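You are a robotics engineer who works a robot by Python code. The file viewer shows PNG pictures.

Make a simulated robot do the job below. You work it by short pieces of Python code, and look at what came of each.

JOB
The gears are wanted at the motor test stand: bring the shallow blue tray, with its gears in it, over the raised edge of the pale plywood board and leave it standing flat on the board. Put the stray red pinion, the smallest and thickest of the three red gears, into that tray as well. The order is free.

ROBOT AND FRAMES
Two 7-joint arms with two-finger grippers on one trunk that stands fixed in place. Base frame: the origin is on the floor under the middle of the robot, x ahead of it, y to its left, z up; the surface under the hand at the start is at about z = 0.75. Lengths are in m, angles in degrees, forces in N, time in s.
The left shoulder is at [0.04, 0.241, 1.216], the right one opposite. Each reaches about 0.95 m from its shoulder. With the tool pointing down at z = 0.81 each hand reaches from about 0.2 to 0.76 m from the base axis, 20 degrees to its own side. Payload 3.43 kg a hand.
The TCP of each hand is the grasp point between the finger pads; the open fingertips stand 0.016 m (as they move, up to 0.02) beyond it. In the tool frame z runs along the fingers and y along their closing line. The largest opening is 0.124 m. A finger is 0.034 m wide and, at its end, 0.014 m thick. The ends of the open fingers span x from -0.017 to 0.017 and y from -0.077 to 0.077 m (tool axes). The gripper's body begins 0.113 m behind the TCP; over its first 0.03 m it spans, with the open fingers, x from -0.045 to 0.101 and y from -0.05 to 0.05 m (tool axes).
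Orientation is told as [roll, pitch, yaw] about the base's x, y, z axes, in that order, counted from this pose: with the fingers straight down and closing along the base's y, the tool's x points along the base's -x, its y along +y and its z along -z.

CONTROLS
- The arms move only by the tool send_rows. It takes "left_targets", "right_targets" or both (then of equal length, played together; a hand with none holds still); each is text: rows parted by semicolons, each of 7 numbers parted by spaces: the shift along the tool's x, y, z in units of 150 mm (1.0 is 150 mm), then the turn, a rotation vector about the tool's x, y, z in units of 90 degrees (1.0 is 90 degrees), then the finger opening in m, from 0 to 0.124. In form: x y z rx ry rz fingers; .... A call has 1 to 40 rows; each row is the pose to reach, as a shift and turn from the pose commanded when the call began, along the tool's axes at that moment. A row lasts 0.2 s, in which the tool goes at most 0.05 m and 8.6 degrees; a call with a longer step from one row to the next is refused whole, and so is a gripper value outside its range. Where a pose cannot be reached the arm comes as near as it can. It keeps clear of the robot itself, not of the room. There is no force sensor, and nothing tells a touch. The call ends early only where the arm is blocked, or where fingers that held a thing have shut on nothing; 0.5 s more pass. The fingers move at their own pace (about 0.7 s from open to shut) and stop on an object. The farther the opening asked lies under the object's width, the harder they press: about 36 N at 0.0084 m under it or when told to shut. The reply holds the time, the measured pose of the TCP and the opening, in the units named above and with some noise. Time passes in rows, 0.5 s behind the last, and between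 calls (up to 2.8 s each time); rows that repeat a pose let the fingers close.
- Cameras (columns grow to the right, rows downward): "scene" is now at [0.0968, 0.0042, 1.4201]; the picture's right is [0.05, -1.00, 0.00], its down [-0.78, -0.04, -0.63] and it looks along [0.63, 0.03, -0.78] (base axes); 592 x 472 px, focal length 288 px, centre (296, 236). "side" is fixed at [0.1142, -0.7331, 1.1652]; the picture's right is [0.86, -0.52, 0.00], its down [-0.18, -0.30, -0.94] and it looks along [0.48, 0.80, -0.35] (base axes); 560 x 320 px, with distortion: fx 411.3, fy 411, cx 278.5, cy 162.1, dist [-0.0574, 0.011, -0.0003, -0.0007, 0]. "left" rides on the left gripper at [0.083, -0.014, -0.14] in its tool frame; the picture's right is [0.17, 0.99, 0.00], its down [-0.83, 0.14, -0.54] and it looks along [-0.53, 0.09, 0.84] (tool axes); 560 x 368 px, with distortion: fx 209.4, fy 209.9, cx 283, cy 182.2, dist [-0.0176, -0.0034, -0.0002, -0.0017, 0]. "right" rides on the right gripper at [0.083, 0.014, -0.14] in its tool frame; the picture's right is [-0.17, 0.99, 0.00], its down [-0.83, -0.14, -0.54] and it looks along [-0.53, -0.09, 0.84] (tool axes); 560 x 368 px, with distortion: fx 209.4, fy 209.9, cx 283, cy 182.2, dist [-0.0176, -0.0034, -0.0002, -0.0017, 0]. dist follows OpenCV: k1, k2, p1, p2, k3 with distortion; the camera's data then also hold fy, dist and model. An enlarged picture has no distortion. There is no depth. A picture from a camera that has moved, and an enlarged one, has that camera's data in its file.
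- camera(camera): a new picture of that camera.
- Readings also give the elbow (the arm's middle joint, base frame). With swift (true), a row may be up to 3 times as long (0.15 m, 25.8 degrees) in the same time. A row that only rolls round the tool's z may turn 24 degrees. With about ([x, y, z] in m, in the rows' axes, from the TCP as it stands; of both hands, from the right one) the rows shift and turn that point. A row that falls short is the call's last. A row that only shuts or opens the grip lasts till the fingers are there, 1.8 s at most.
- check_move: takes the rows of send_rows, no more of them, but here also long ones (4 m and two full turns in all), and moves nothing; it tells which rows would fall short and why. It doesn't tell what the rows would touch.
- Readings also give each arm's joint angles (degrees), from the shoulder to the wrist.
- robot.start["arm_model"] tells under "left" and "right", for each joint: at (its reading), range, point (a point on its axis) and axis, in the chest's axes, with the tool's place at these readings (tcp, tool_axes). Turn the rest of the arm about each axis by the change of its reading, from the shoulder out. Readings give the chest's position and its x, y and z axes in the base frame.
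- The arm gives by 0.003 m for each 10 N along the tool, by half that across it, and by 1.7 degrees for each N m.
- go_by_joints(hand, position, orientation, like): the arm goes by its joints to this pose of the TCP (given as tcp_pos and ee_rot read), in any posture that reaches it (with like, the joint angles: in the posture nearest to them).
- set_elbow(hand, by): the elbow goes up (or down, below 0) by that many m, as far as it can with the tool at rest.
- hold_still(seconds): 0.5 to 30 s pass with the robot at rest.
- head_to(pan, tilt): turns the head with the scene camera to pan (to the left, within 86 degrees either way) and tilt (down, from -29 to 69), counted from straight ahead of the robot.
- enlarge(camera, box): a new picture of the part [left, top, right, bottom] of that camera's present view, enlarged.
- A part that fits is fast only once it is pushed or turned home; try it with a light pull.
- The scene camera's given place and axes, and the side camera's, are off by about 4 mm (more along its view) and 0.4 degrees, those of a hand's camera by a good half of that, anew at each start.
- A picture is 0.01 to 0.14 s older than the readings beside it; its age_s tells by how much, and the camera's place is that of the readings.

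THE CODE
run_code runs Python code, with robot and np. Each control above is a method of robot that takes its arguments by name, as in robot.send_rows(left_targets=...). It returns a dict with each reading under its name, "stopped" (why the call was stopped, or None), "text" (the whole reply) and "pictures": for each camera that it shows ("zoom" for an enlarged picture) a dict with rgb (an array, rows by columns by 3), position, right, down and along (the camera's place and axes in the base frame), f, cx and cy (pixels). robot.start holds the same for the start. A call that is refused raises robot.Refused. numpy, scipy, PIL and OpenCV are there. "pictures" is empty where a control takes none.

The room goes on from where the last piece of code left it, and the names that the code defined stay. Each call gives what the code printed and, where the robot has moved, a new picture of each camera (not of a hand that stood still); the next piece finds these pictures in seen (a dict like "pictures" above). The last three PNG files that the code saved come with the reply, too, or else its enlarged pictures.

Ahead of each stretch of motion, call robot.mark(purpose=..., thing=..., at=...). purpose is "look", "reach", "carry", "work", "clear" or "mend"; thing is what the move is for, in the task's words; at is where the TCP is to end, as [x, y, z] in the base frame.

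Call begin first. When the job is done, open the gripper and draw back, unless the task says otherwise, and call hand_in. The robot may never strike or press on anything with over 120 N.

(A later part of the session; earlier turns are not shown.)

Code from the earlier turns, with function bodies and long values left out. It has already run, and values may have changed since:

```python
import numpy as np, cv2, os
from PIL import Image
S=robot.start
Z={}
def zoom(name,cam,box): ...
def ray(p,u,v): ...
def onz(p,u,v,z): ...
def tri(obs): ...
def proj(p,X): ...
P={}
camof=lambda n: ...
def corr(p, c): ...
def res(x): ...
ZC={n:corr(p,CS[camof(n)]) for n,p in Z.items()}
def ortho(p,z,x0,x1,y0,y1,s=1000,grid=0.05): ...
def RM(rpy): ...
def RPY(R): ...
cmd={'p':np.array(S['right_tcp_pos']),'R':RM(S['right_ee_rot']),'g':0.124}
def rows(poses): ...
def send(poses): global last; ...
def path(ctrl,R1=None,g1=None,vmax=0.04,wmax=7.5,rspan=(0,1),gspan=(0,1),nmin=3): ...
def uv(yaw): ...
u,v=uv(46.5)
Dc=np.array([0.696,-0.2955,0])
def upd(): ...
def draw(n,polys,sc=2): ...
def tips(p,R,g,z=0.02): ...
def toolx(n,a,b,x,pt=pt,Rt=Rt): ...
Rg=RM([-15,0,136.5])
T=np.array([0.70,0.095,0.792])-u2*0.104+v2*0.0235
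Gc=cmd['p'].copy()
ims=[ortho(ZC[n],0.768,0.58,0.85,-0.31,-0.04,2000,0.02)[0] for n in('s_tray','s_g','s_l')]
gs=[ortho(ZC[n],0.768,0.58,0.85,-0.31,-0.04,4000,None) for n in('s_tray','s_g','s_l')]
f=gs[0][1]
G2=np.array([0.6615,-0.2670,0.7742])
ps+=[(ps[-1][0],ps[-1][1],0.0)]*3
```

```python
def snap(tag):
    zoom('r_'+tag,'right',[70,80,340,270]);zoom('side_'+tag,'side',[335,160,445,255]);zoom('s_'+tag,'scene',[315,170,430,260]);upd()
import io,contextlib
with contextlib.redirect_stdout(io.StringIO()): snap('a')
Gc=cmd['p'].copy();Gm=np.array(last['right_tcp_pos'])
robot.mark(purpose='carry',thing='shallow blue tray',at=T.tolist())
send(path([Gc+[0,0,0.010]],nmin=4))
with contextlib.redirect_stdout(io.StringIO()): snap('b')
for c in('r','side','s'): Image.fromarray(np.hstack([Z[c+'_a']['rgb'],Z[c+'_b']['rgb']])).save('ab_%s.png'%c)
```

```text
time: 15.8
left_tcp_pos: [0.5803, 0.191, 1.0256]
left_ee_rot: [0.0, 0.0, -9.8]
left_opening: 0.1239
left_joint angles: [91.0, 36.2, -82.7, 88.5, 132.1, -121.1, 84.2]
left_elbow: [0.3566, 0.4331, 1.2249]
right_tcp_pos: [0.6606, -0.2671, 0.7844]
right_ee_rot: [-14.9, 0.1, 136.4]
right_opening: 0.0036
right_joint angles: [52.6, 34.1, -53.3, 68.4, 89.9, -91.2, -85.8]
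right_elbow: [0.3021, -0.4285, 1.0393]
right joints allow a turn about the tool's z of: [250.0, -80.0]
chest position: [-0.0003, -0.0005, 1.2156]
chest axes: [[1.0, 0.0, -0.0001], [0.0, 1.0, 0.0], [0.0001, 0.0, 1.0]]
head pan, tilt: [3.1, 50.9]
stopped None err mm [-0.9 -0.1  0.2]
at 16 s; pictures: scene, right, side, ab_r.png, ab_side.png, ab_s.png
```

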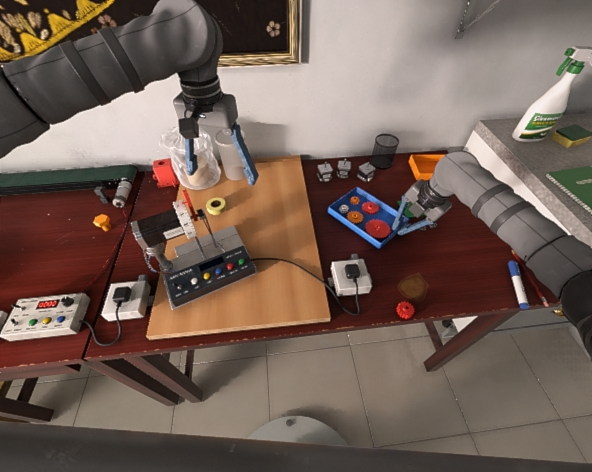

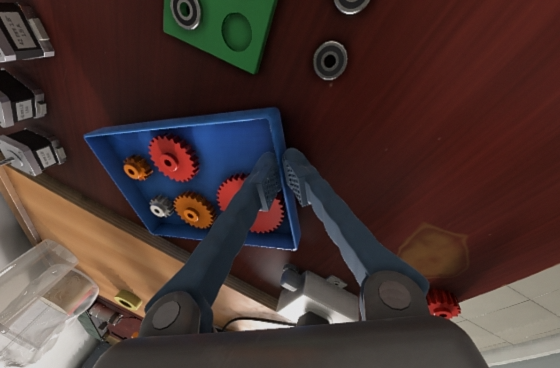

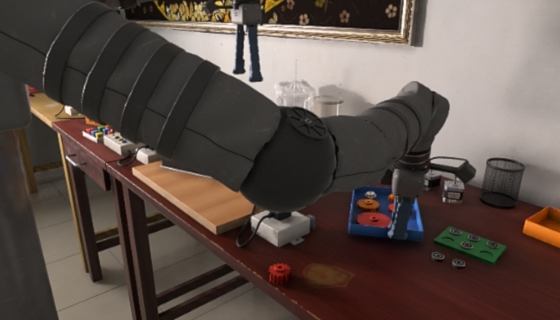

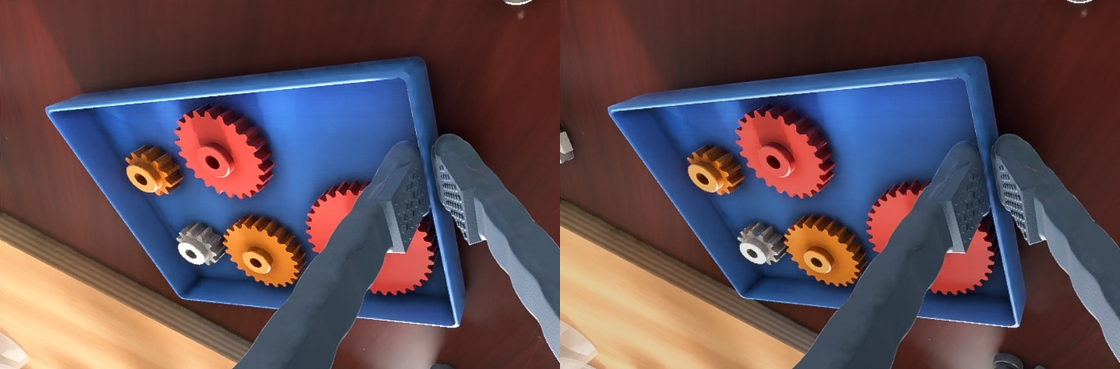

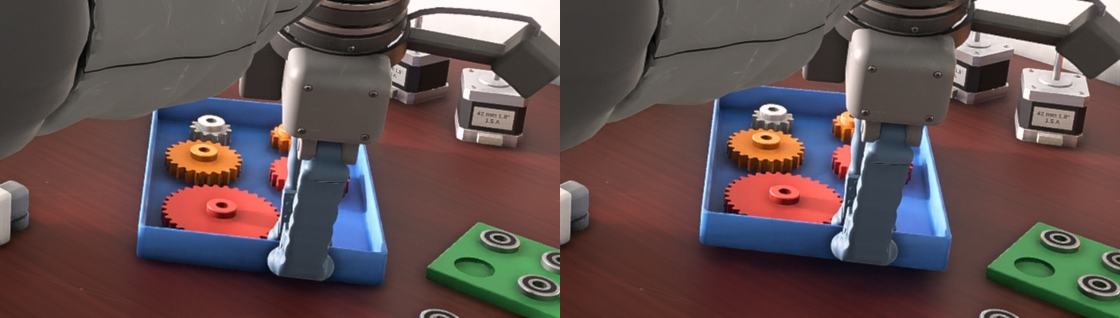

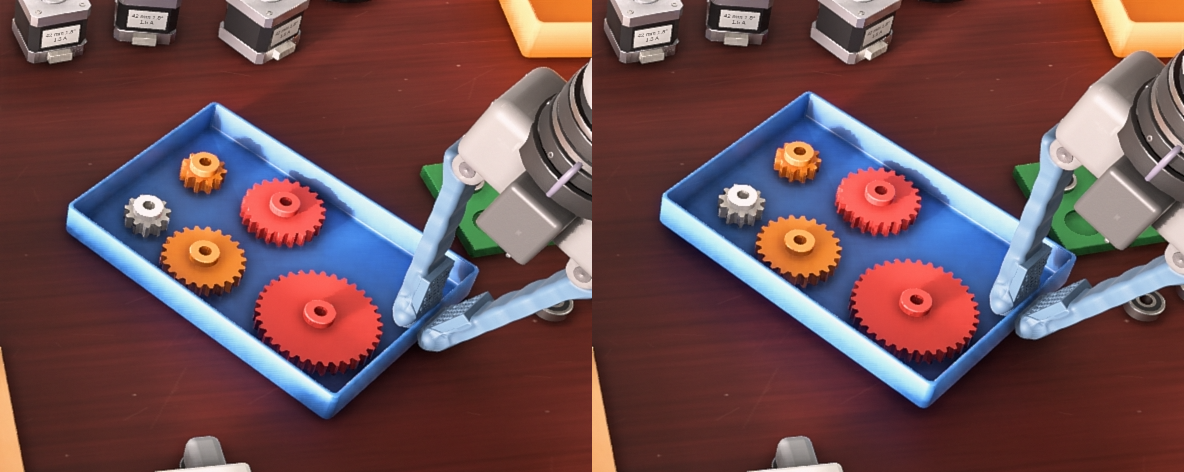

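```python
zoom('side_bc','side',[195,212,250,245]);upd()
Image.fromarray(Z['side_bc']['rgb']).save('bc.png')
# tray corners (bottom) in tool frame
Ac=Dc-v*0.137
cor=np.array([Ac,Ac+u*0.2,Dc+u*0.2,Dc])+[0,-0.002,0.75]
corT=(cor-Gm)@Rg
T=np.array([0.603,0.054,0.7925]);RT=RM([-15,0,100])
p0=cmd['p']
ps=path([p0+[0,0,0.045],p0+[-0.005,0.05,0.04],T+[0.01,-0.07,0.03],T+[0,0,0.032],T+[0,0,0.008]],RT,vmax=0.028,rspan=(0.08,0.92))
print(len(ps),robot.check_move(right_targets=rows(ps))['text'])
e0=P['board_fr'][:2];ed=P['board_br'][:2]-e0;ed/=np.linalg.norm(ed);en=np.array([-ed[1],ed[0]])
for p,R,g in ps:
    c=p+corT@R.T
    print(p,'xmin %.3f xmax %.3f z %.3f over edge %.3f %.3f'%(c[:,0].min(),c[:,0].max(),c[:,2].min(),((c[:,:2]-e0)@en).max(),((c[:,:2]-e0)@en).min()))
im,f=ortho(ZC['s_board'],0.767,0.45,0.95,-0.15,0.35,1400)
cv2.polylines(im,[np.array([f(*x[:2]) for x in c])],True,(0,0,255),2);Image.fromarray(im).save('o4.png')
```

```text
side_bc (318, 560, 3) {'position': array([ 0.1142, -0.7331,  1.1652]), 'right': array([ 0.8564, -0.5163,  0.    ]), 'down': array([-0.1797, -0.298 , -0.9375]), 'along': array([ 0.4841,  0.8029, -0.3479]), 'f': 3927.0, 'cx': 816.1, 'cy': -477.4, 'age_s': 0.023}
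21 every row is in reach
[ 0.6615 -0.267   0.7862] xmin 0.597 xmax 0.834 z 0.761 over edge -0.054 -0.284
[ 0.6615 -0.2667  0.7923] xmin 0.597 xmax 0.834 z 0.767 over edge -0.054 -0.284
[ 0.6613 -0.2652  0.8021] xmin 0.597 xmax 0.834 z 0.777 over edge -0.052 -0.282
[ 0.6606 -0.2595  0.8144] xmin 0.597 xmax 0.834 z 0.789 over edge -0.047 -0.277
[ 0.6587 -0.2455  0.8233] xmin 0.597 xmax 0.836 z 0.798 over edge -0.037 -0.263
[ 0.6557 -0.226   0.8258] xmin 0.597 xmax 0.838 z 0.801 over edge -0.022 -0.245
[ 0.6519 -0.2038  0.8254] xmin 0.597 xmax 0.838 z 0.800 over edge -0.005 -0.224
[ 0.6474 -0.1797  0.8247] xmin 0.596 xmax 0.838 z 0.800 over edge 0.012 -0.200
[ 0.6424 -0.1542  0.8241] xmin 0.595 xmax 0.837 z 0.799 over edge 0.030 -0.175
[ 0.637  -0.1278  0.8237] xmin 0.594 xmax 0.836 z 0.799 over edge 0.049 -0.150
[ 0.6316 -0.1011  0.8234] xmin 0.593 xmax 0.833 z 0.798 over edge 0.067 -0.123
[ 0.6262 -0.0747  0.8233] xmin 0.593 xmax 0.831 z 0.798 over edge 0.084 -0.097
[ 0.6211 -0.0492  0.8232] xmin 0.592 xmax 0.827 z 0.798 over edge 0.100 -0.072
[ 0.6164 -0.0251  0.8233] xmin 0.592 xmax 0.824 z 0.798 over edge 0.115 -0.048
[ 0.6124 -0.003   0.8233] xmin 0.592 xmax 0.820 z 0.798 over edge 0.129 -0.026
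[0.609  0.0167 0.8226] xmin 0.592 xmax 0.817 z 0.797 over edge 0.141 -0.006
[0.6062 0.0333 0.8203] xmin 0.593 xmax 0.814 z 0.795 over edge 0.151 0.010
[0.6042 0.0458 0.8156] xmin 0.591 xmax 0.812 z 0.790 over edge 0.162 0.023
[0.6032 0.0524 0.8084] xmin 0.590 xmax 0.811 z 0.783 over edge 0.169 0.030
[0.603  0.0539 0.8025] xmin 0.590 xmax 0.811 z 0.777 over edge 0.170 0.031
[0.603  0.054  0.8005] xmin 0.590 xmax 0.811 z 0.775 over edge 0.170 0.031
at 16 s; pictures: scene, side, bc.png, o4.png
```

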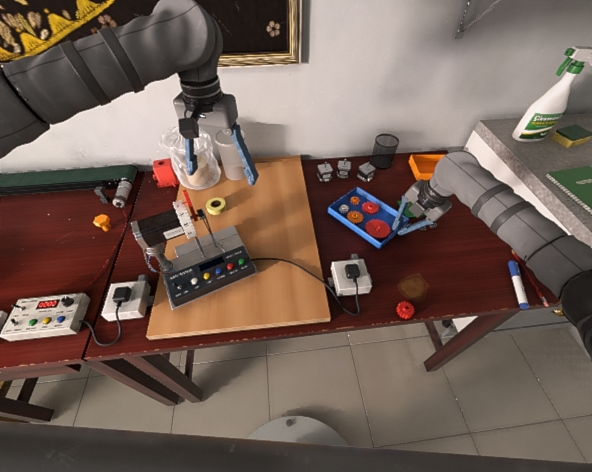

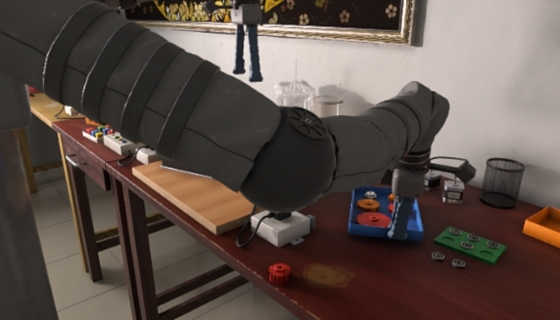

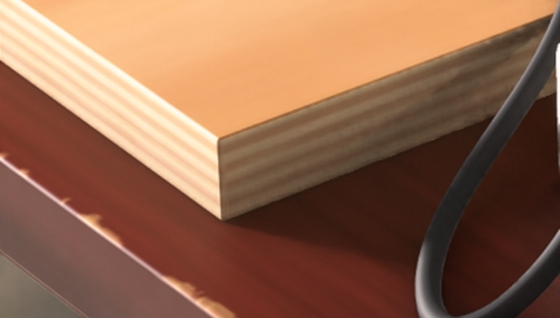

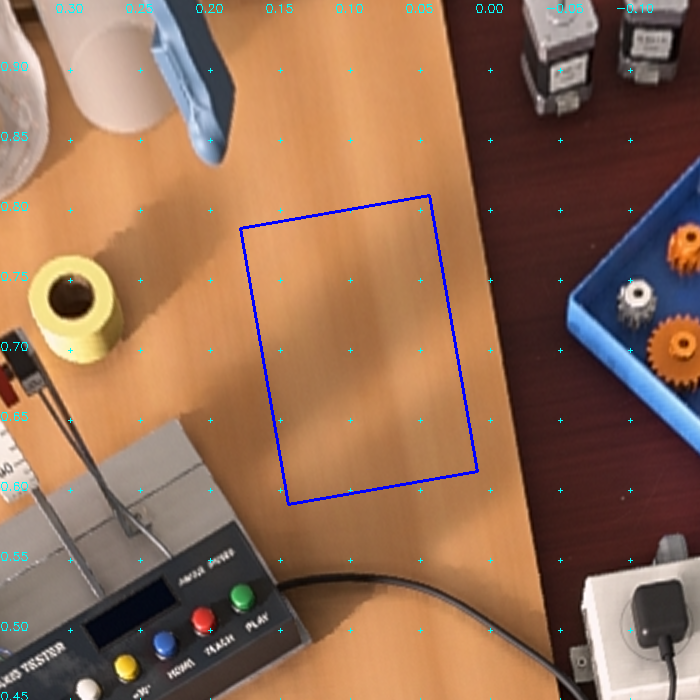

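```python
T=np.array([0.605,0.056,0.7925])
ps=path([p0+[0,0,0.045],p0+[-0.005,0.05,0.04],T+[0.01,-0.07,0.03],T+[0,0,0.034],T+[0,0,0.02],T],RT,vmax=0.025,rspan=(0.08,0.9))
print(len(ps),robot.check_move(right_targets=rows(ps))['text']);print([x[0] for x in ps[-5:]])
robot.mark(purpose='carry',thing='shallow blue tray',at=T.tolist())
send(ps)
zoom('r_t','right',[50,60,360,290]);zoom('side_t','side',[230,120,380,215]);zoom('l_t','left',[110,70,330,230]);upd()
```

```text
24 every row is in reach
[array([0.6054, 0.0529, 0.8174]), array([0.605 , 0.0557, 0.8069]), array([0.605, 0.056, 0.799]), array([0.605 , 0.056 , 0.7941]), array([0.605 , 0.056 , 0.7925])]
time: 21.1
left_tcp_pos: [0.5802, 0.191, 1.0257]
left_ee_rot: [0.0, 0.0, -9.8]
left_opening: 0.1239
left_joint angles: [91.0, 36.2, -82.7, 88.5, 132.1, -121.1, 84.2]
left_elbow: [0.3566, 0.4331, 1.2249]
right_tcp_pos: [0.6036, 0.0552, 0.7939]
right_ee_rot: [-15.0, -0.1, 99.9]
right_opening: 0.0036
right_joint angles: [57.1, 3.2, -69.4, 70.8, 73.1, -101.8, -8.1]
right_elbow: [0.3531, -0.2318, 1.0257]
right joints allow a turn about the tool's z of: [190.0, -160.0]
chest position: [-0.0005, -0.0005, 1.2156]
chest axes: [[1.0, 0.0, 0.0001], [0.0, 1.0, 0.0], [-0.0001, 0.0, 1.0]]
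head pan, tilt: [3.1, 50.9]
stopped None err mm [-1.4 -0.8  1.4]
r_t (369, 560, 3) {'position': array([ 0.5693, -0.0349,  0.9256]), 'right': array([-0.9667, -0.0016, -0.2558]), 'down': array([-0.1494,  0.8153,  0.5594]), 'along': array([ 0.2078,  0.579 , -0.7884]), 'f': 325.3, 'cx': 406.5, 'cy': 196.1, 'age_s': 0.051}
side_t (318, 560, 3) {'position': array([ 0.1142, -0.7331,  1.1652]), 'right': array([ 0.8564, -0.5163,  0.    ]), 'down': array([-0.1797, -0.298 , -0.9375]), 'along': array([ 0.4841,  0.8029, -0.3479]), 'f': 1370.5, 'cx': 190.8, 'cy': 140.8, 'age_s': 0.036}
l_t (369, 560, 3) {'position': array([0.4954, 0.1919, 1.1658]), 'right': array([ 0.0005,  1.    , -0.0021]), 'down': array([0.8428, 0.0007, 0.5383]), 'along': array([ 0.5383, -0.0021, -0.8428]), 'f': 476.2, 'cx': 425.9, 'cy': 259.1, 'age_s': 0.045}
at 21 s; pictures: scene, right, side, 070_zoom.png, 071_zoom.png, 072_zoom.png
```

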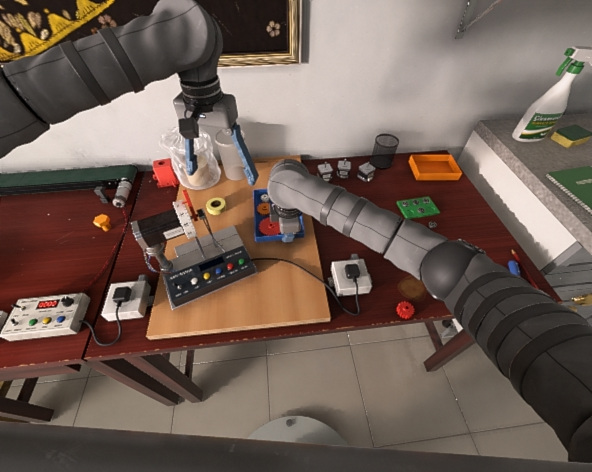

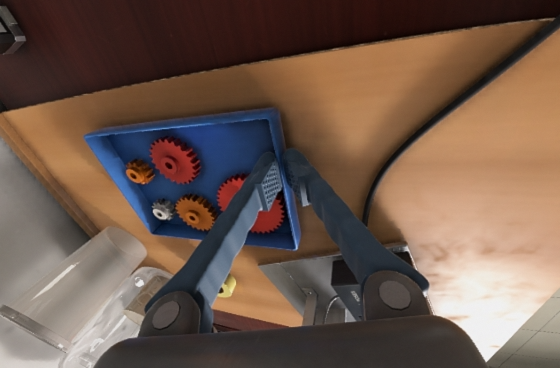

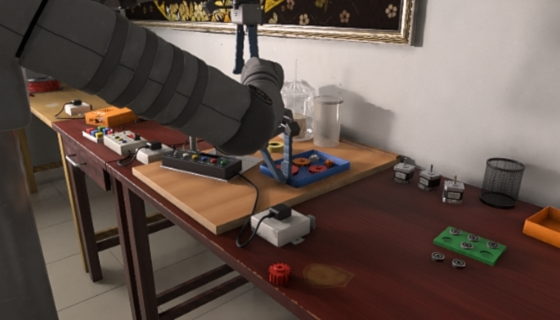

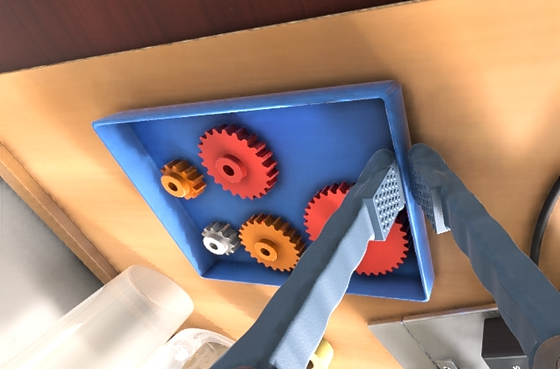

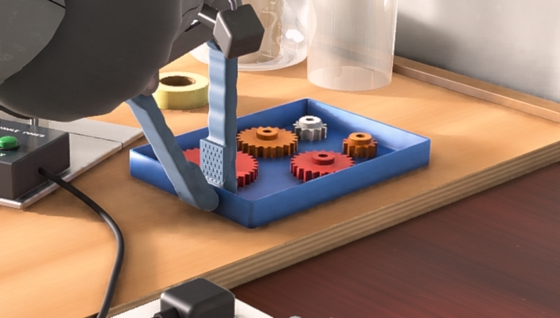

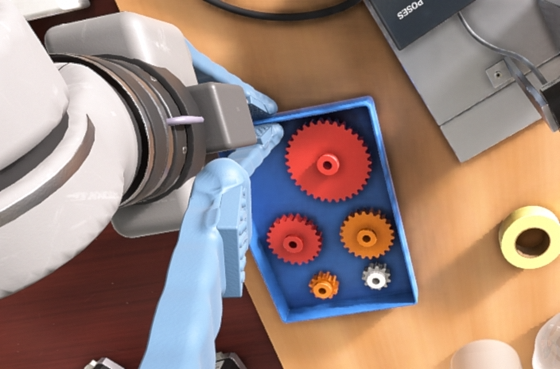

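```python
Tm=np.array(last['right_tcp_pos']);RTm=RM(last['right_ee_rot'])
robot.mark(purpose='clear',thing='shallow blue tray',at=(T+[0,0,0.035]).tolist())
ps=[(T,RT,0.016)]*2+path([T+[0,0,0.035]],g1=0.016,gspan=(0,0.001),nmin=4)
send(ps)
assert last['stopped'] is None and last['right_opening']>0.012
PG=np.array([0.4135,-0.2459,0.773]);Rp=RM([0,0,100])
p0=cmd['p']
ps=path([p0+[-0.01,-0.015,0.085],PG+[0,0,0.17],PG+[0,0,0.04]],Rp,0.062,rspan=(0,0.8),gspan=(0.05,0.4))
print(len(ps),[x[0] for x in ps],robot.check_move(right_targets=rows(ps))['text'])
robot.mark(purpose='reach',thing='stray red pinion',at=PG.tolist())
send(ps)
with contextlib.redirect_stdout(io.StringIO()):
    zoom('r_p','right',[190,70,380,220]);zoom('s_t2','scene',[235,175,325,255]);zoom('l_t2','left',[190,95,305,220]);zoom('side_t2','side',[250,135,360,200]);upd()
circ=lambda c,r,z:[[c[0]+r*np.cos(a),c[1]+r*np.sin(a),z] for a in np.linspace(0,6.283,40)]
draw('r_p',[(t,(0,255,0)) for t in tips(PG,Rp,0.062)]+[(circ(PG,0.019,0.766),(255,255,0)),(circ(PG,0.004,0.771),(255,255,0))])
for n in('s_t2','l_t2'):Image.fromarray(Z[n]['rgb']).save(n+'.png')
```

```text
time: 23.2
left_tcp_pos: [0.5803, 0.191, 1.0256]
left_ee_rot: [0.0, 0.0, -9.8]
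left_opening: 0.1239
left_joint angles: [91.0, 36.2, -82.7, 88.5, 132.1, -121.1, 84.2]
left_elbow: [0.3566, 0.4331, 1.2249]
right_tcp_pos: [0.604, 0.0557, 0.8272]
right_ee_rot: [-15.1, -0.1, 99.8]
right_opening: 0.0161
right_joint angles: [59.2, 3.7, -68.2, 73.8, 77.1, -107.0, -4.8]
right_elbow: [0.361, -0.2375, 1.0365]
right joints allow a turn about the tool's z of: [190.0, -170.0]
chest position: [-0.0004, -0.0005, 1.2156]
chest axes: [[1.0, 0.0, 0.0], [0.0, 1.0, 0.0], [0.0, 0.0, 1.0]]
head pan, tilt: [3.1, 50.9]
stopped None err mm [-1.  -0.3 -0.3]
17 [array([0.6045, 0.0552, 0.831 ]), array([0.602 , 0.0514, 0.8406]), array([0.5958, 0.0417, 0.8536]), array([0.5854, 0.0254, 0.867 ]), array([0.5714, 0.0033, 0.879 ]), array([ 0.5544, -0.0235,  0.8888]), array([ 0.5352, -0.0537,  0.896 ]), array([ 0.5148, -0.0859,  0.9001]), array([ 0.4939, -0.1189,  0.9008]), array([ 0.4734, -0.1512,  0.8977]), array([ 0.4544, -0.1813,  0.8903]), array([ 0.4378, -0.2075,  0.8783]), array([ 0.4251, -0.2275,  0.862 ]), array([ 0.4174, -0.2397,  0.8435]), array([ 0.4143, -0.2447,  0.8272]), array([ 0.4135, -0.2458,  0.8166]), array([ 0.4135, -0.2459,  0.813 ])] every row is in reach
time: 27.0
left_tcp_pos: [0.5803, 0.191, 1.0257]
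left_ee_rot: [0.0, 0.0, -9.8]
left_opening: 0.1239
left_joint angles: [91.0, 36.2, -82.7, 88.5, 132.1, -121.1, 84.2]
left_elbow: [0.3566, 0.4331, 1.2249]
right_tcp_pos: [0.4113, -0.2463, 0.8137]
right_ee_rot: [0.0, 0.0, 100.1]
right_opening: 0.0621
right_joint angles: [43.4, 53.1, -60.9, 120.3, 100.4, -115.1, -2.7]
right_elbow: [0.2147, -0.5185, 1.0519]
right joints allow a turn about the tool's z of: [170.0, -170.0]
chest position: [-0.0004, -0.0005, 1.2156]
chest axes: [[1.0, 0.0, 0.0], [0.0, 1.0, 0.0], [0.0, 0.0, 1.0]]
head pan, tilt: [3.1, 50.9]
stopped None err mm [-2.2 -0.4  0.7]
at 27 s; pictures: scene, right, side, d_r_p.png, s_t2.png, l_t2.png
```

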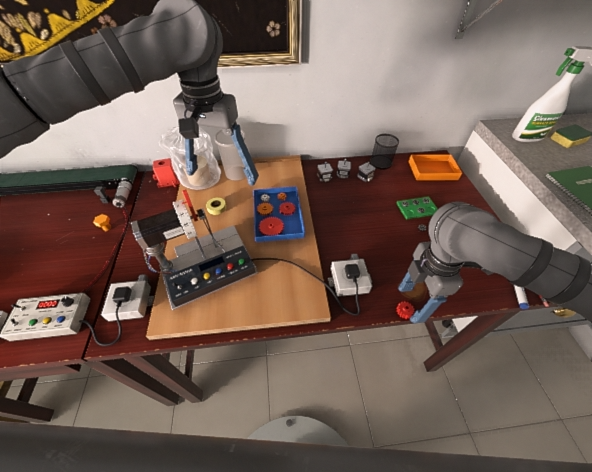

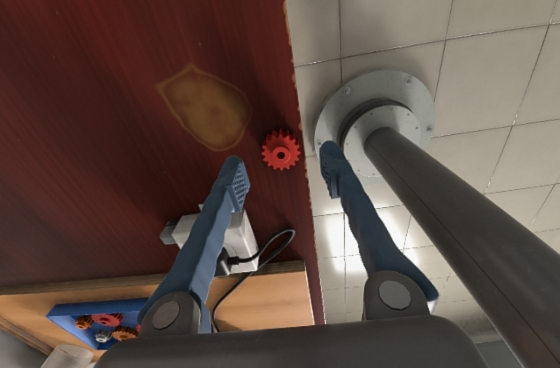

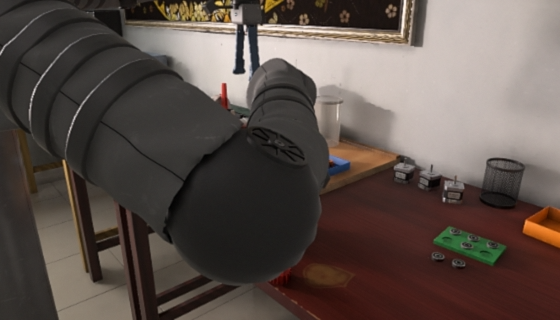

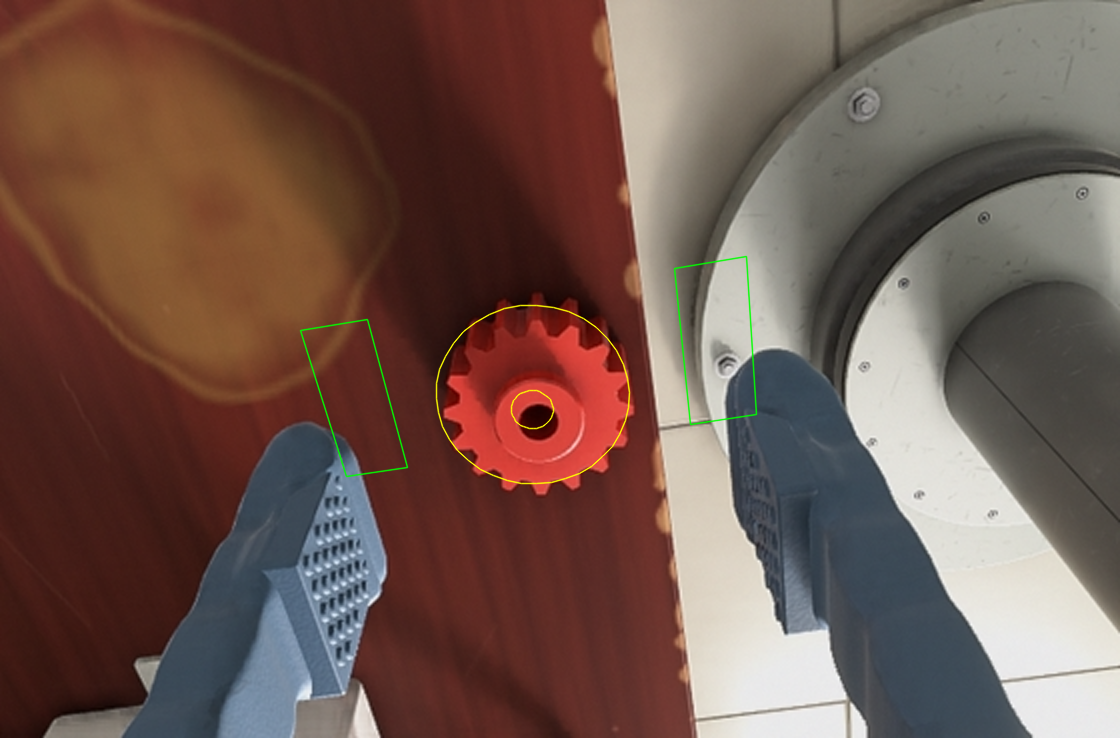

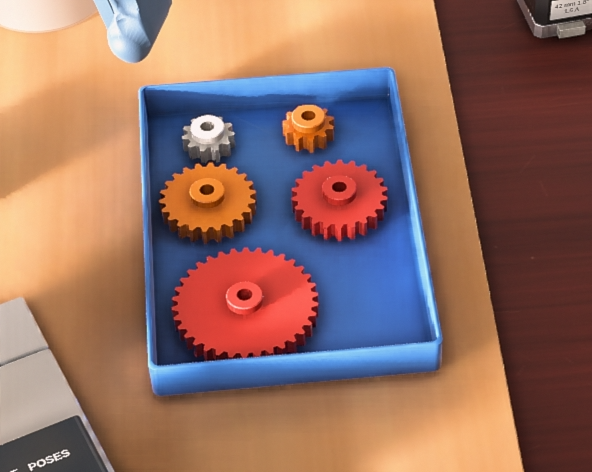

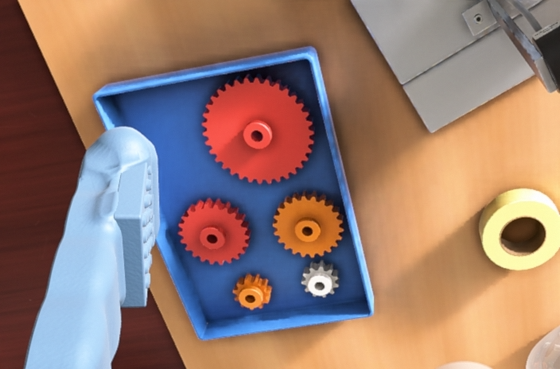

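```python
pin,e=tri([(ZC['r_p'],269.5,211),(ZC['s_pin'],315,213),(ZC['side_pin'],279,109)]);print(pin,e)
Q={}
for k,(a,b) in {'big':((245,295),(257,135)),'med':((340,187),(211,238)),'D':((439,343),(97,97)),'A':((152,367),(312,57)),'B':((141,88),(373,316)),'C':((393,68),(200,337))}.items():
    Q[k],e=tri([(ZC['s_t2'],*a),(ZC['l_t2'],*b)]);print(k,Q[k],e)
PG=np.array([pin[0]+0.001,pin[1],0.7735])
robot.mark(purpose='reach',thing='stray red pinion',at=PG.tolist())
ps=path([PG],nmin=5);ps+=[(ps[-1][0],ps[-1][1],0.028)]*2
send(ps)
with contextlib.redirect_stdout(io.StringIO()):
    zoom('r_p2','right',[210,100,360,230]);zoom('s_p2','scene',[375,280,440,340]);upd()
u2,v2=uv(10)
PT=Q['D']+u2*0.043-v2*0.0265
ims=[]
for n in('s_t2','l_t2'):
    im,f=ortho(ZC[n],0.781,0.58,0.82,-0.01,0.19,3000,0.02)
    for t in tips(PT,Rp,0.046)+[circ(PT,0.019,0)]:cv2.polylines(im,[np.array([f(*x[:2]) for x in t])],True,(0,255,0),1)
    ims.append(im)
Image.fromarray(np.hstack(ims)).save('o5.png')
for n in('r_p2','s_p2'):Image.fromarray(Z[n]['rgb']).save(n+'.png')
print(PT,[(k,(Q[k]-Q['D'])@u2,-(Q[k]-Q['D'])@v2) for k in Q])
```

```text
[ 0.4128 -0.2452  0.772 ] [1.5, 0.4, 1.3]
big [0.6431 0.1082 0.7855] [0.2, 0.2]
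med [0.72   0.0669 0.7865] [0.2, 0.2]
D [0.6173 0.0111 0.7867] [0.2, 0.2]
A [0.593  0.1471 0.7876] [0.6, 0.6]
B [0.7915 0.1823 0.7849] [0.6, 0.6]
C [0.8095 0.045  0.7899] [0.5, 0.5]
time: 29.6
left_tcp_pos: [0.5803, 0.191, 1.0257]
left_ee_rot: [0.0, 0.0, -9.8]
left_opening: 0.1239
left_joint angles: [91.0, 36.2, -82.7, 88.5, 132.1, -121.1, 84.2]
left_elbow: [0.3566, 0.4331, 1.2249]
right_tcp_pos: [0.4119, -0.2445, 0.7743]
right_ee_rot: [0.0, 0.0, 100.1]
right_opening: 0.0365
right_joint angles: [39.0, 51.4, -61.2, 116.6, 93.5, -110.6, -7.2]
right_elbow: [0.2089, -0.5097, 1.031]
right joints allow a turn about the tool's z of: [180.0, -160.0]
chest position: [-0.0004, -0.0005, 1.2156]
chest axes: [[1.0, 0.0, 0.0], [0.0, 1.0, 0.0], [0.0, 0.0, 1.0]]
head pan, tilt: [3.1, 50.9]
stopped None err mm [-1.8992  0.7143  0.8   ]
[0.6551 0.0446 0.7867] [('big', np.float64(0.042239957724668174), np.float64(0.09115712035157415)), ('med', np.float64(0.1107598009772124), np.float64(0.037197554114304913)), ('D', np.float64(0.0), np.float64(0.0)), ('A', np.float64(-0.00032779792101185343), np.float64(0.13819430421280884)), ('B', np.float64(0.20121069450821624), np.float64(0.13842453002826682)), ('C', np.float64(0.1950706160791103), np.float64(2.517059360776567e-05))]
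at 30 s; pictures: scene, right, side, o5.png, r_p2.png, s_p2.png
```

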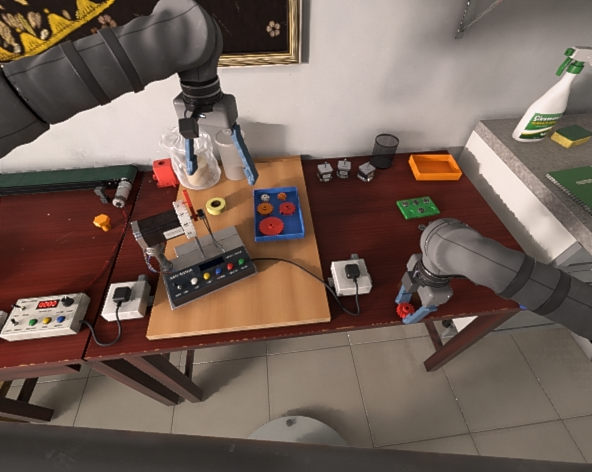

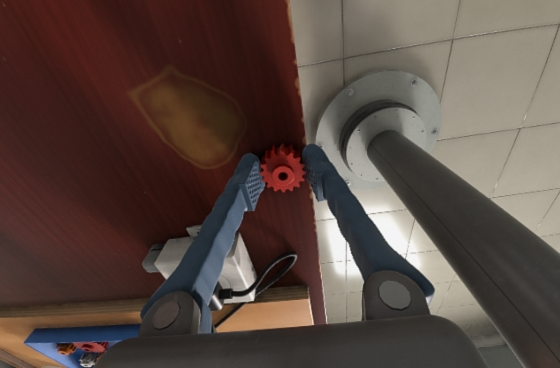

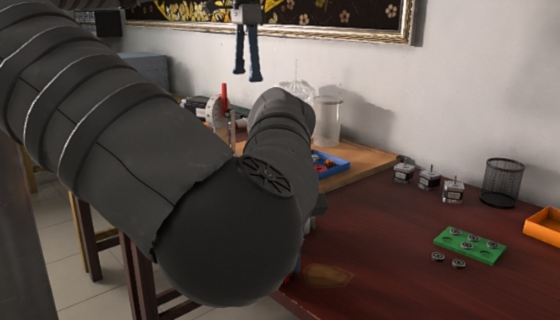

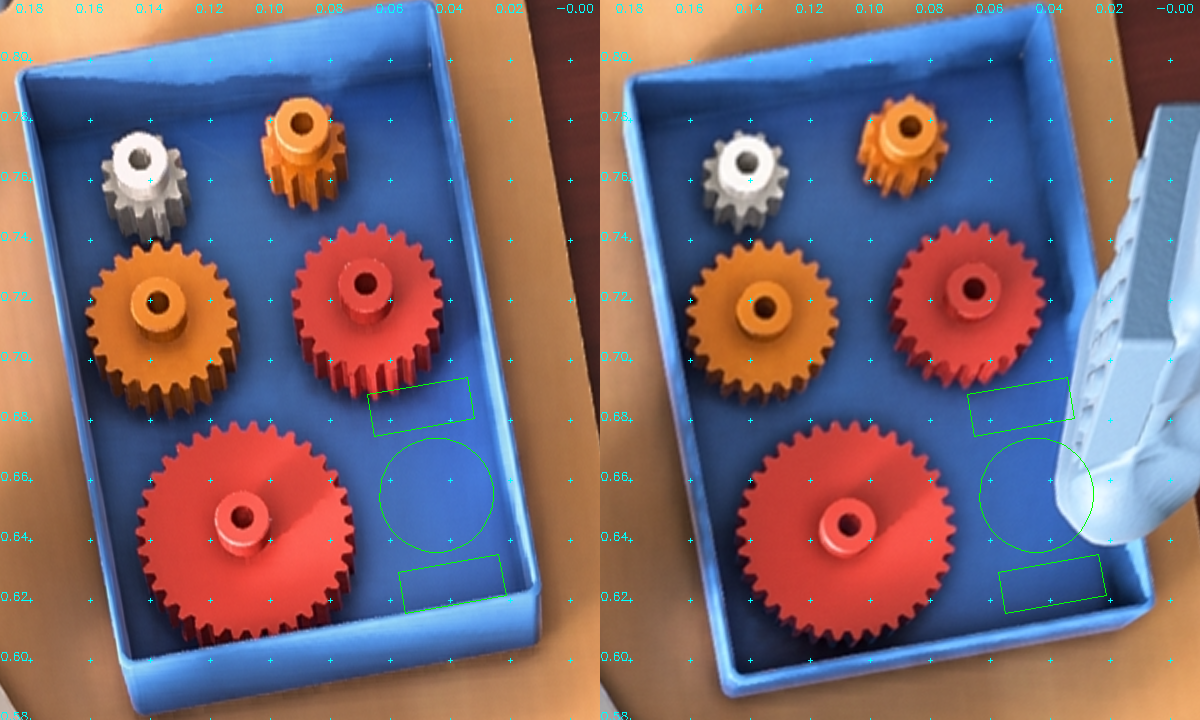

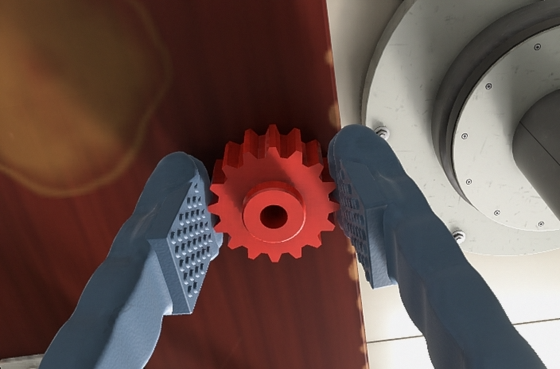

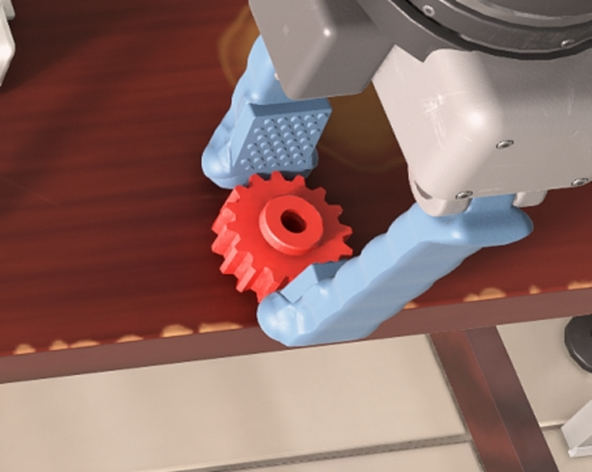

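```python
PT=Q['D']+u2*0.042-v2*0.0275;PT[2]=0.7735+0.018+0.003
p0=cmd['p']
ps=path([p0+[0,0,0.07],p0+[0.02,0.02,0.145],PT+[-0.05,-0.06,0.12],PT+[0,0,0.08],PT+[0,0,0.025]],vmax=0.042)
print(len(ps),[x[0] for x in ps],robot.check_move(right_targets=rows(ps+[(PT,Rp,0.028)]))['text'])
robot.mark(purpose='carry',thing='stray red pinion',at=PT.tolist())
send(ps)
with contextlib.redirect_stdout(io.StringIO()):
    zoom('r_q','right',[170,80,380,240]);zoom('l_q','left',[190,95,305,220]);zoom('side_q','side',[250,135,360,200]);upd()
here=np.array(last['right_tcp_pos']);here[2]=PT[2]
for n in('r_q','l_q','side_q'):
    draw(n,[(t,(0,255,0)) for t in tips(here,Rp,0.044,0.013)]+[(circ(here,0.019,0.771),(255,255,0))])
```

```text
20 [array([ 0.4138, -0.2452,  0.7767]), array([ 0.4139, -0.2451,  0.786 ]), array([ 0.4144, -0.2446,  0.8014]), array([ 0.4161, -0.2428,  0.8223]), array([ 0.4206, -0.2379,  0.8475]), array([ 0.4308, -0.2262,  0.8736]), array([ 0.4487, -0.2053,  0.8937]), array([ 0.4712, -0.1781,  0.9051]), array([ 0.4957, -0.1482,  0.9109]), array([ 0.521 , -0.1172,  0.9129]), array([ 0.5462, -0.0861,  0.9121]), array([ 0.5708, -0.0559,  0.9089]), array([ 0.594 , -0.0274,  0.9035]), array([ 0.6151, -0.0016,  0.8953]), array([0.6328, 0.0199, 0.8828]), array([0.6451, 0.0348, 0.8655]), array([0.6513, 0.0423, 0.847 ]), array([0.6535, 0.0449, 0.832 ]), array([0.6539, 0.0454, 0.8227]), array([0.6539, 0.0454, 0.8195])] every row is in reach
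time: 34.1
left_tcp_pos: [0.5803, 0.191, 1.0257]
left_ee_rot: [0.0, 0.0, -9.8]
left_opening: 0.1239
left_joint angles: [91.0, 36.2, -82.7, 88.5, 132.1, -121.1, 84.2]
left_elbow: [0.3566, 0.4331, 1.2249]
right_tcp_pos: [0.6513, 0.0457, 0.8176]
right_ee_rot: [0.0, 0.0, 100.0]
right_opening: 0.0365
right_joint angles: [69.9, -12.5, -64.9, 28.1, 87.6, -103.4, -30.2]
right_elbow: [0.3765, -0.1346, 1.1067]
right joints allow a turn about the tool's z of: [200.0, -140.0]
chest position: [-0.0004, -0.0005, 1.2156]
chest axes: [[1.0, 0.0, 0.0], [0.0, 1.0, 0.0], [0.0, 0.0, 1.0]]
head pan, tilt: [3.1, 50.9]
stopped None err mm [-2.6366  0.2518 -1.9   ]
at 34 s; pictures: scene, right, side, d_r_q.png, d_l_q.png, d_side_q.png
```

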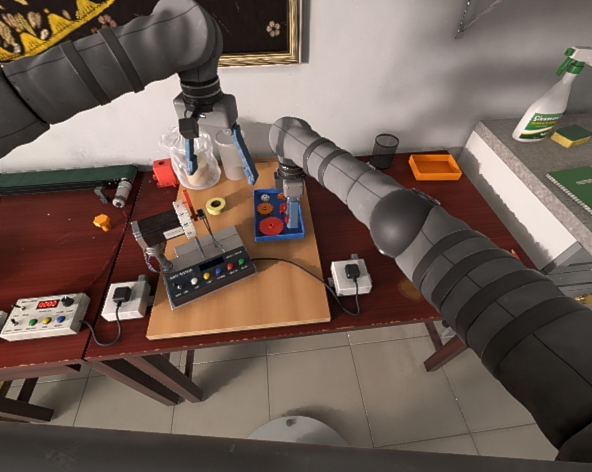

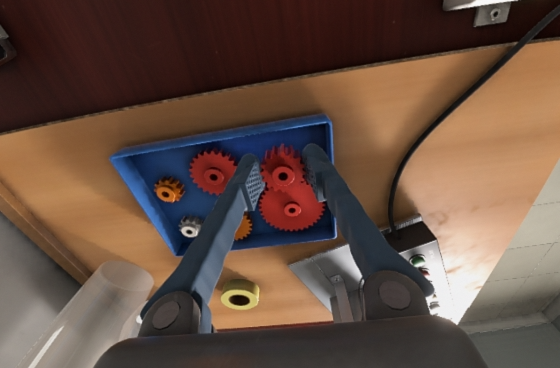

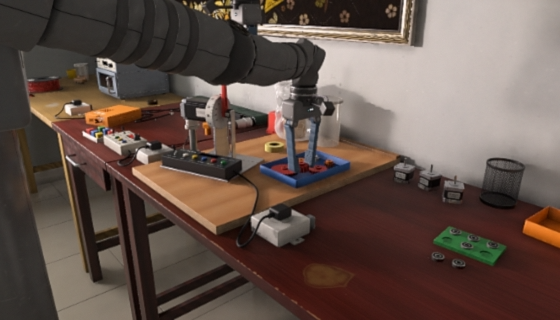

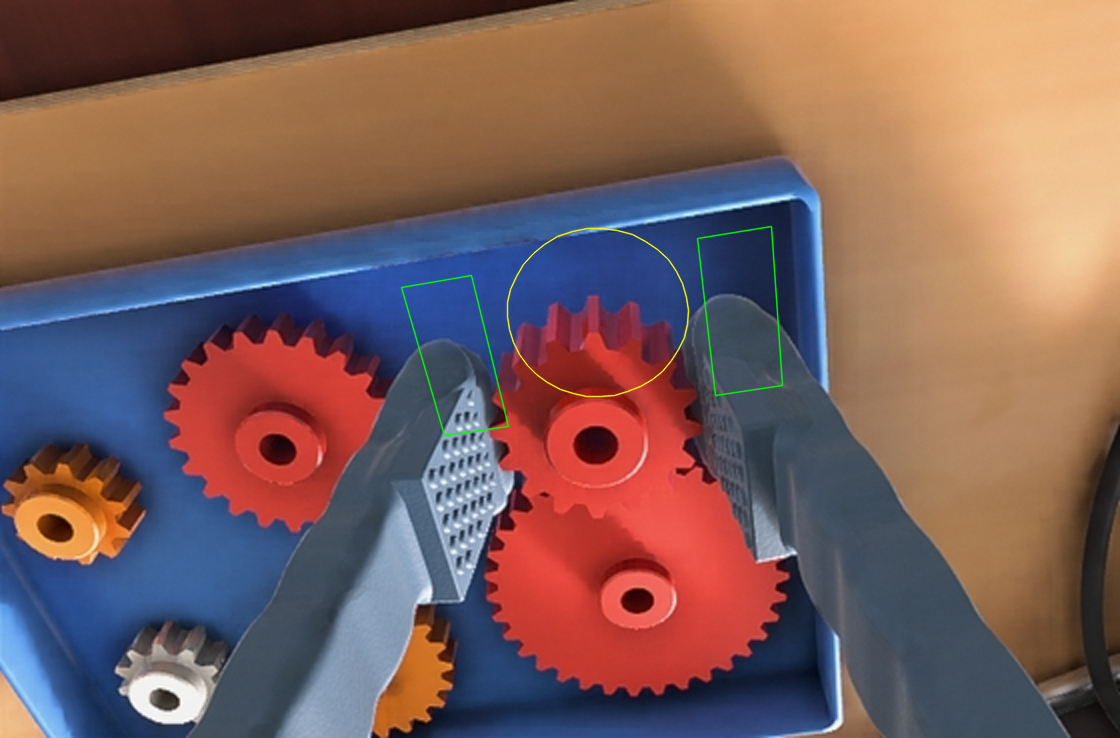

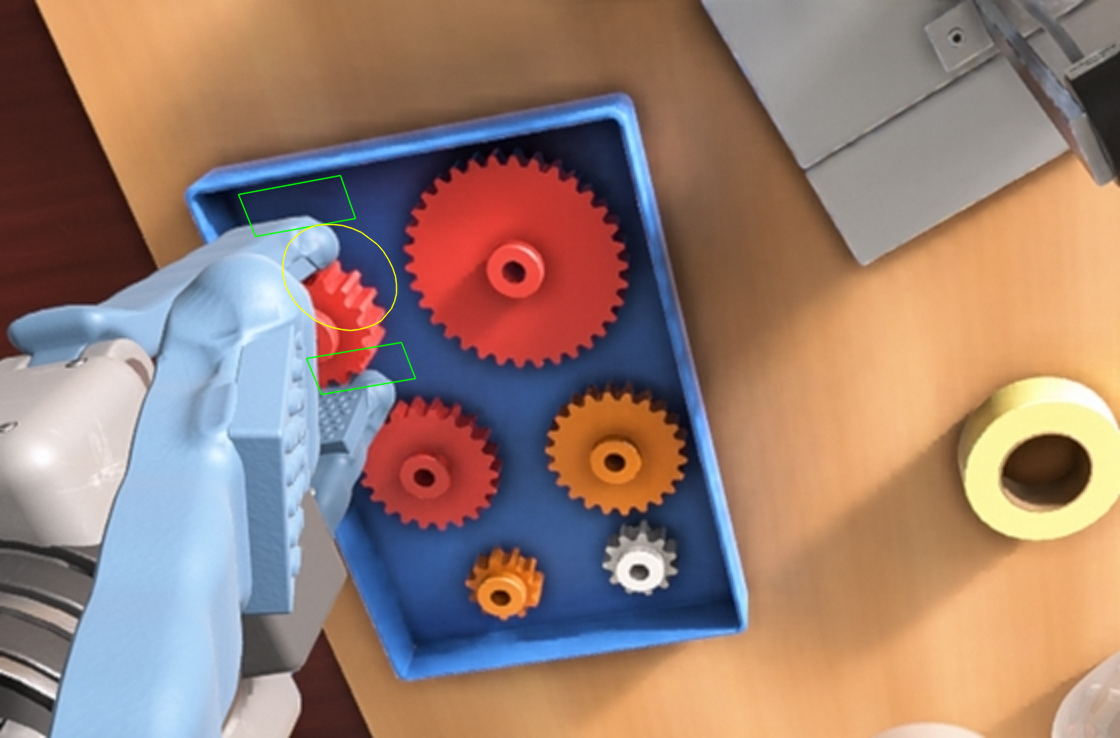

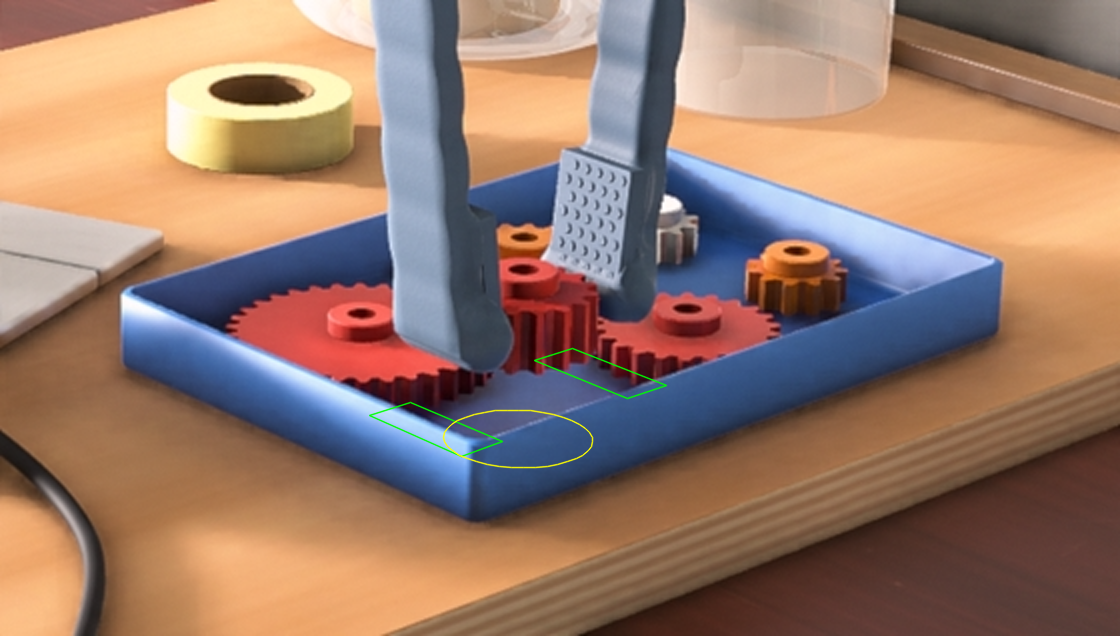

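```python
PT2=PT+[0.0015,0,0.002]
ps=path([PT2],nmin=5);ps+=[(ps[-1][0],ps[-1][1],0.044)]*2
t=robot.check_move(right_targets=rows(ps))['text'];print(t);assert 'every row' in t
robot.mark(purpose='carry',thing='stray red pinion',at=PT2.tolist())
send(ps)
zoom('r_q','right',[170,80,380,240]);zoom('side_q','side',[250,135,360,200]);upd()
```

```text
every row is in reach
time: 35.9
left_tcp_pos: [0.5803, 0.191, 1.0257]
left_ee_rot: [0.0, 0.0, -9.8]
left_opening: 0.1239
left_joint angles: [91.0, 36.2, -82.7, 88.5, 132.1, -121.1, 84.2]
left_elbow: [0.3566, 0.4331, 1.2249]
right_tcp_pos: [0.6534, 0.0457, 0.7969]
right_ee_rot: [0.1, -0.1, 100.1]
right_opening: 0.0438
right_joint angles: [70.0, -15.8, -65.1, 19.3, 85.3, -97.6, -36.9]
right_elbow: [0.3687, -0.1161, 1.11]
right joints allow a turn about the tool's z of: [220.0, -130.0]
chest position: [-0.0004, -0.0005, 1.2156]
chest axes: [[1.0, 0.0, 0.0], [0.0, 1.0, 0.0], [0.0, 0.0, 1.0]]
head pan, tilt: [3.1, 50.9]
stopped None err mm [-2.0366  0.2518  0.4   ]
r_q (369, 560, 3) {'position': array([ 0.6544, -0.0385,  0.9367]), 'right': array([-1.    , -0.0094,  0.0028]), 'down': array([-0.0063,  0.8399,  0.5427]), 'along': array([-0.0074,  0.5426, -0.84  ]), 'f': 479.7, 'cx': 297.7, 'cy': 235.8, 'age_s': 0.044}
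side_q (318, 560, 3) {'position': array([ 0.1142, -0.7331,  1.1652]), 'right': array([ 0.8564, -0.5163,  0.    ]), 'down': array([-0.1797, -0.298 , -0.9375]), 'along': array([ 0.4841,  0.8029, -0.3479]), 'f': 2006.8, 'cx': 149.9, 'cy': 132.3, 'age_s': 0.028}
at 36 s; pictures: scene, right, side, 094_zoom.png, 095_zoom.png
```

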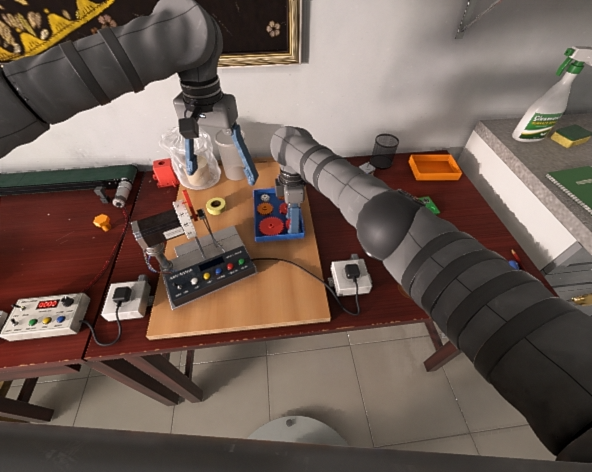

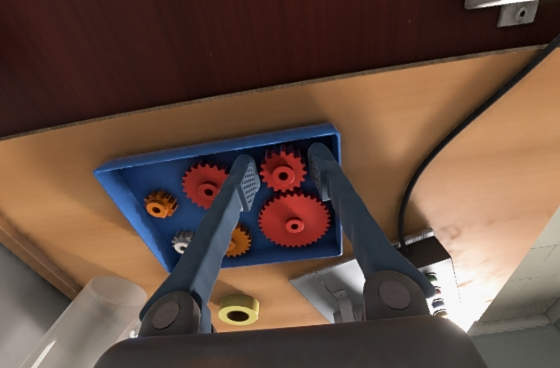

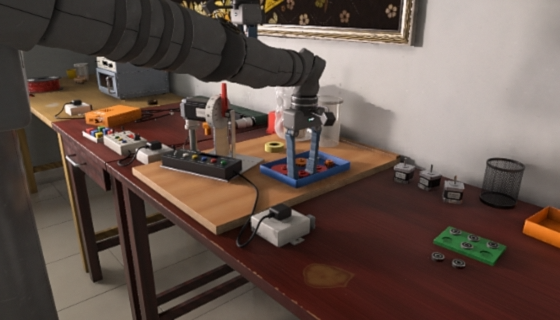

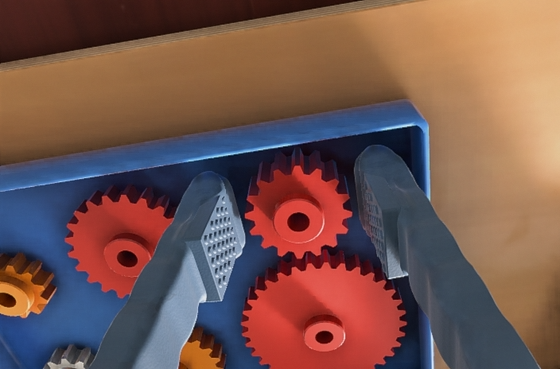

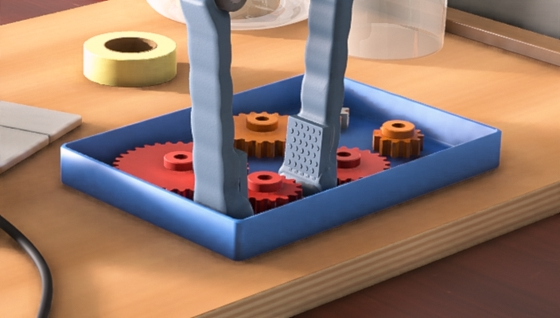

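```python
p0=cmd['p'];E=np.array([0.57,-0.13,0.97])
ps=path([p0+[0,0,0.06],p0+[0,0,0.10],p0+[0,0,0.14],E],g1=0.124,gspan=(0.35,0.8))
t=robot.check_move(right_targets=rows(ps))['text'];print(t,[x[0] for x in ps]);assert 'every row' in t
robot.mark(purpose='clear',thing='stray red pinion',at=E.tolist())
send(ps)
with contextlib.redirect_stdout(io.StringIO()):
    zoom('s_e','scene',[235,175,325,255]);zoom('side_e','side',[250,135,360,200])
for n in('s_e','side_e'):Image.fromarray(Z[n]['rgb']).save(n+'.png')
now=robot.camera(camera='scene')['pictures']['scene']['rgb']
Image.fromarray(np.vstack([S['pictures']['scene']['rgb'][120:360],now[120:360]])).resize((1184,960),Image.BICUBIC).save('cmp.png')
```

```text
every row is in reach [array([0.6554, 0.0454, 0.8011]), array([0.6554, 0.0454, 0.8148]), array([0.6554, 0.0454, 0.8366]), array([0.6554, 0.0454, 0.8654]), array([0.6554, 0.0454, 0.8995]), array([0.6458, 0.0257, 0.927 ]), array([ 0.6301, -0.0067,  0.9405]), array([ 0.6142, -0.0391,  0.9501]), array([ 0.5997, -0.0691,  0.9574]), array([ 0.5873, -0.0945,  0.9629]), array([ 0.5779, -0.1138,  0.9668]), array([ 0.572 , -0.1259,  0.9692]), array([ 0.57, -0.13,  0.97])]
time: 39.0
left_tcp_pos: [0.5803, 0.191, 1.0257]
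left_ee_rot: [0.0, 0.0, -9.8]
left_opening: 0.1239
left_joint angles: [91.0, 36.2, -82.7, 88.5, 132.1, -121.1, 84.2]
left_elbow: [0.3566, 0.4331, 1.2249]
right_tcp_pos: [0.569, -0.1312, 0.9701]
right_ee_rot: [-0.1, 0.1, 99.8]
right_opening: 0.124
right_joint angles: [72.1, 26.9, -63.6, 89.9, 124.9, -137.0, 8.6]
right_elbow: [0.3675, -0.3858, 1.127]
right joints allow a turn about the tool's z of: [210.0, -190.0]
chest position: [-0.0004, -0.0006, 1.2156]
chest axes: [[1.0, 0.0, 0.0], [0.0, 1.0, 0.0], [0.0, 0.0, 1.0]]
head pan, tilt: [3.1, 50.9]
stopped None err mm [-1.  -1.2  0.1]
at 39 s; pictures: scene, right, side, s_e.png, side_e.png, cmp.png
```

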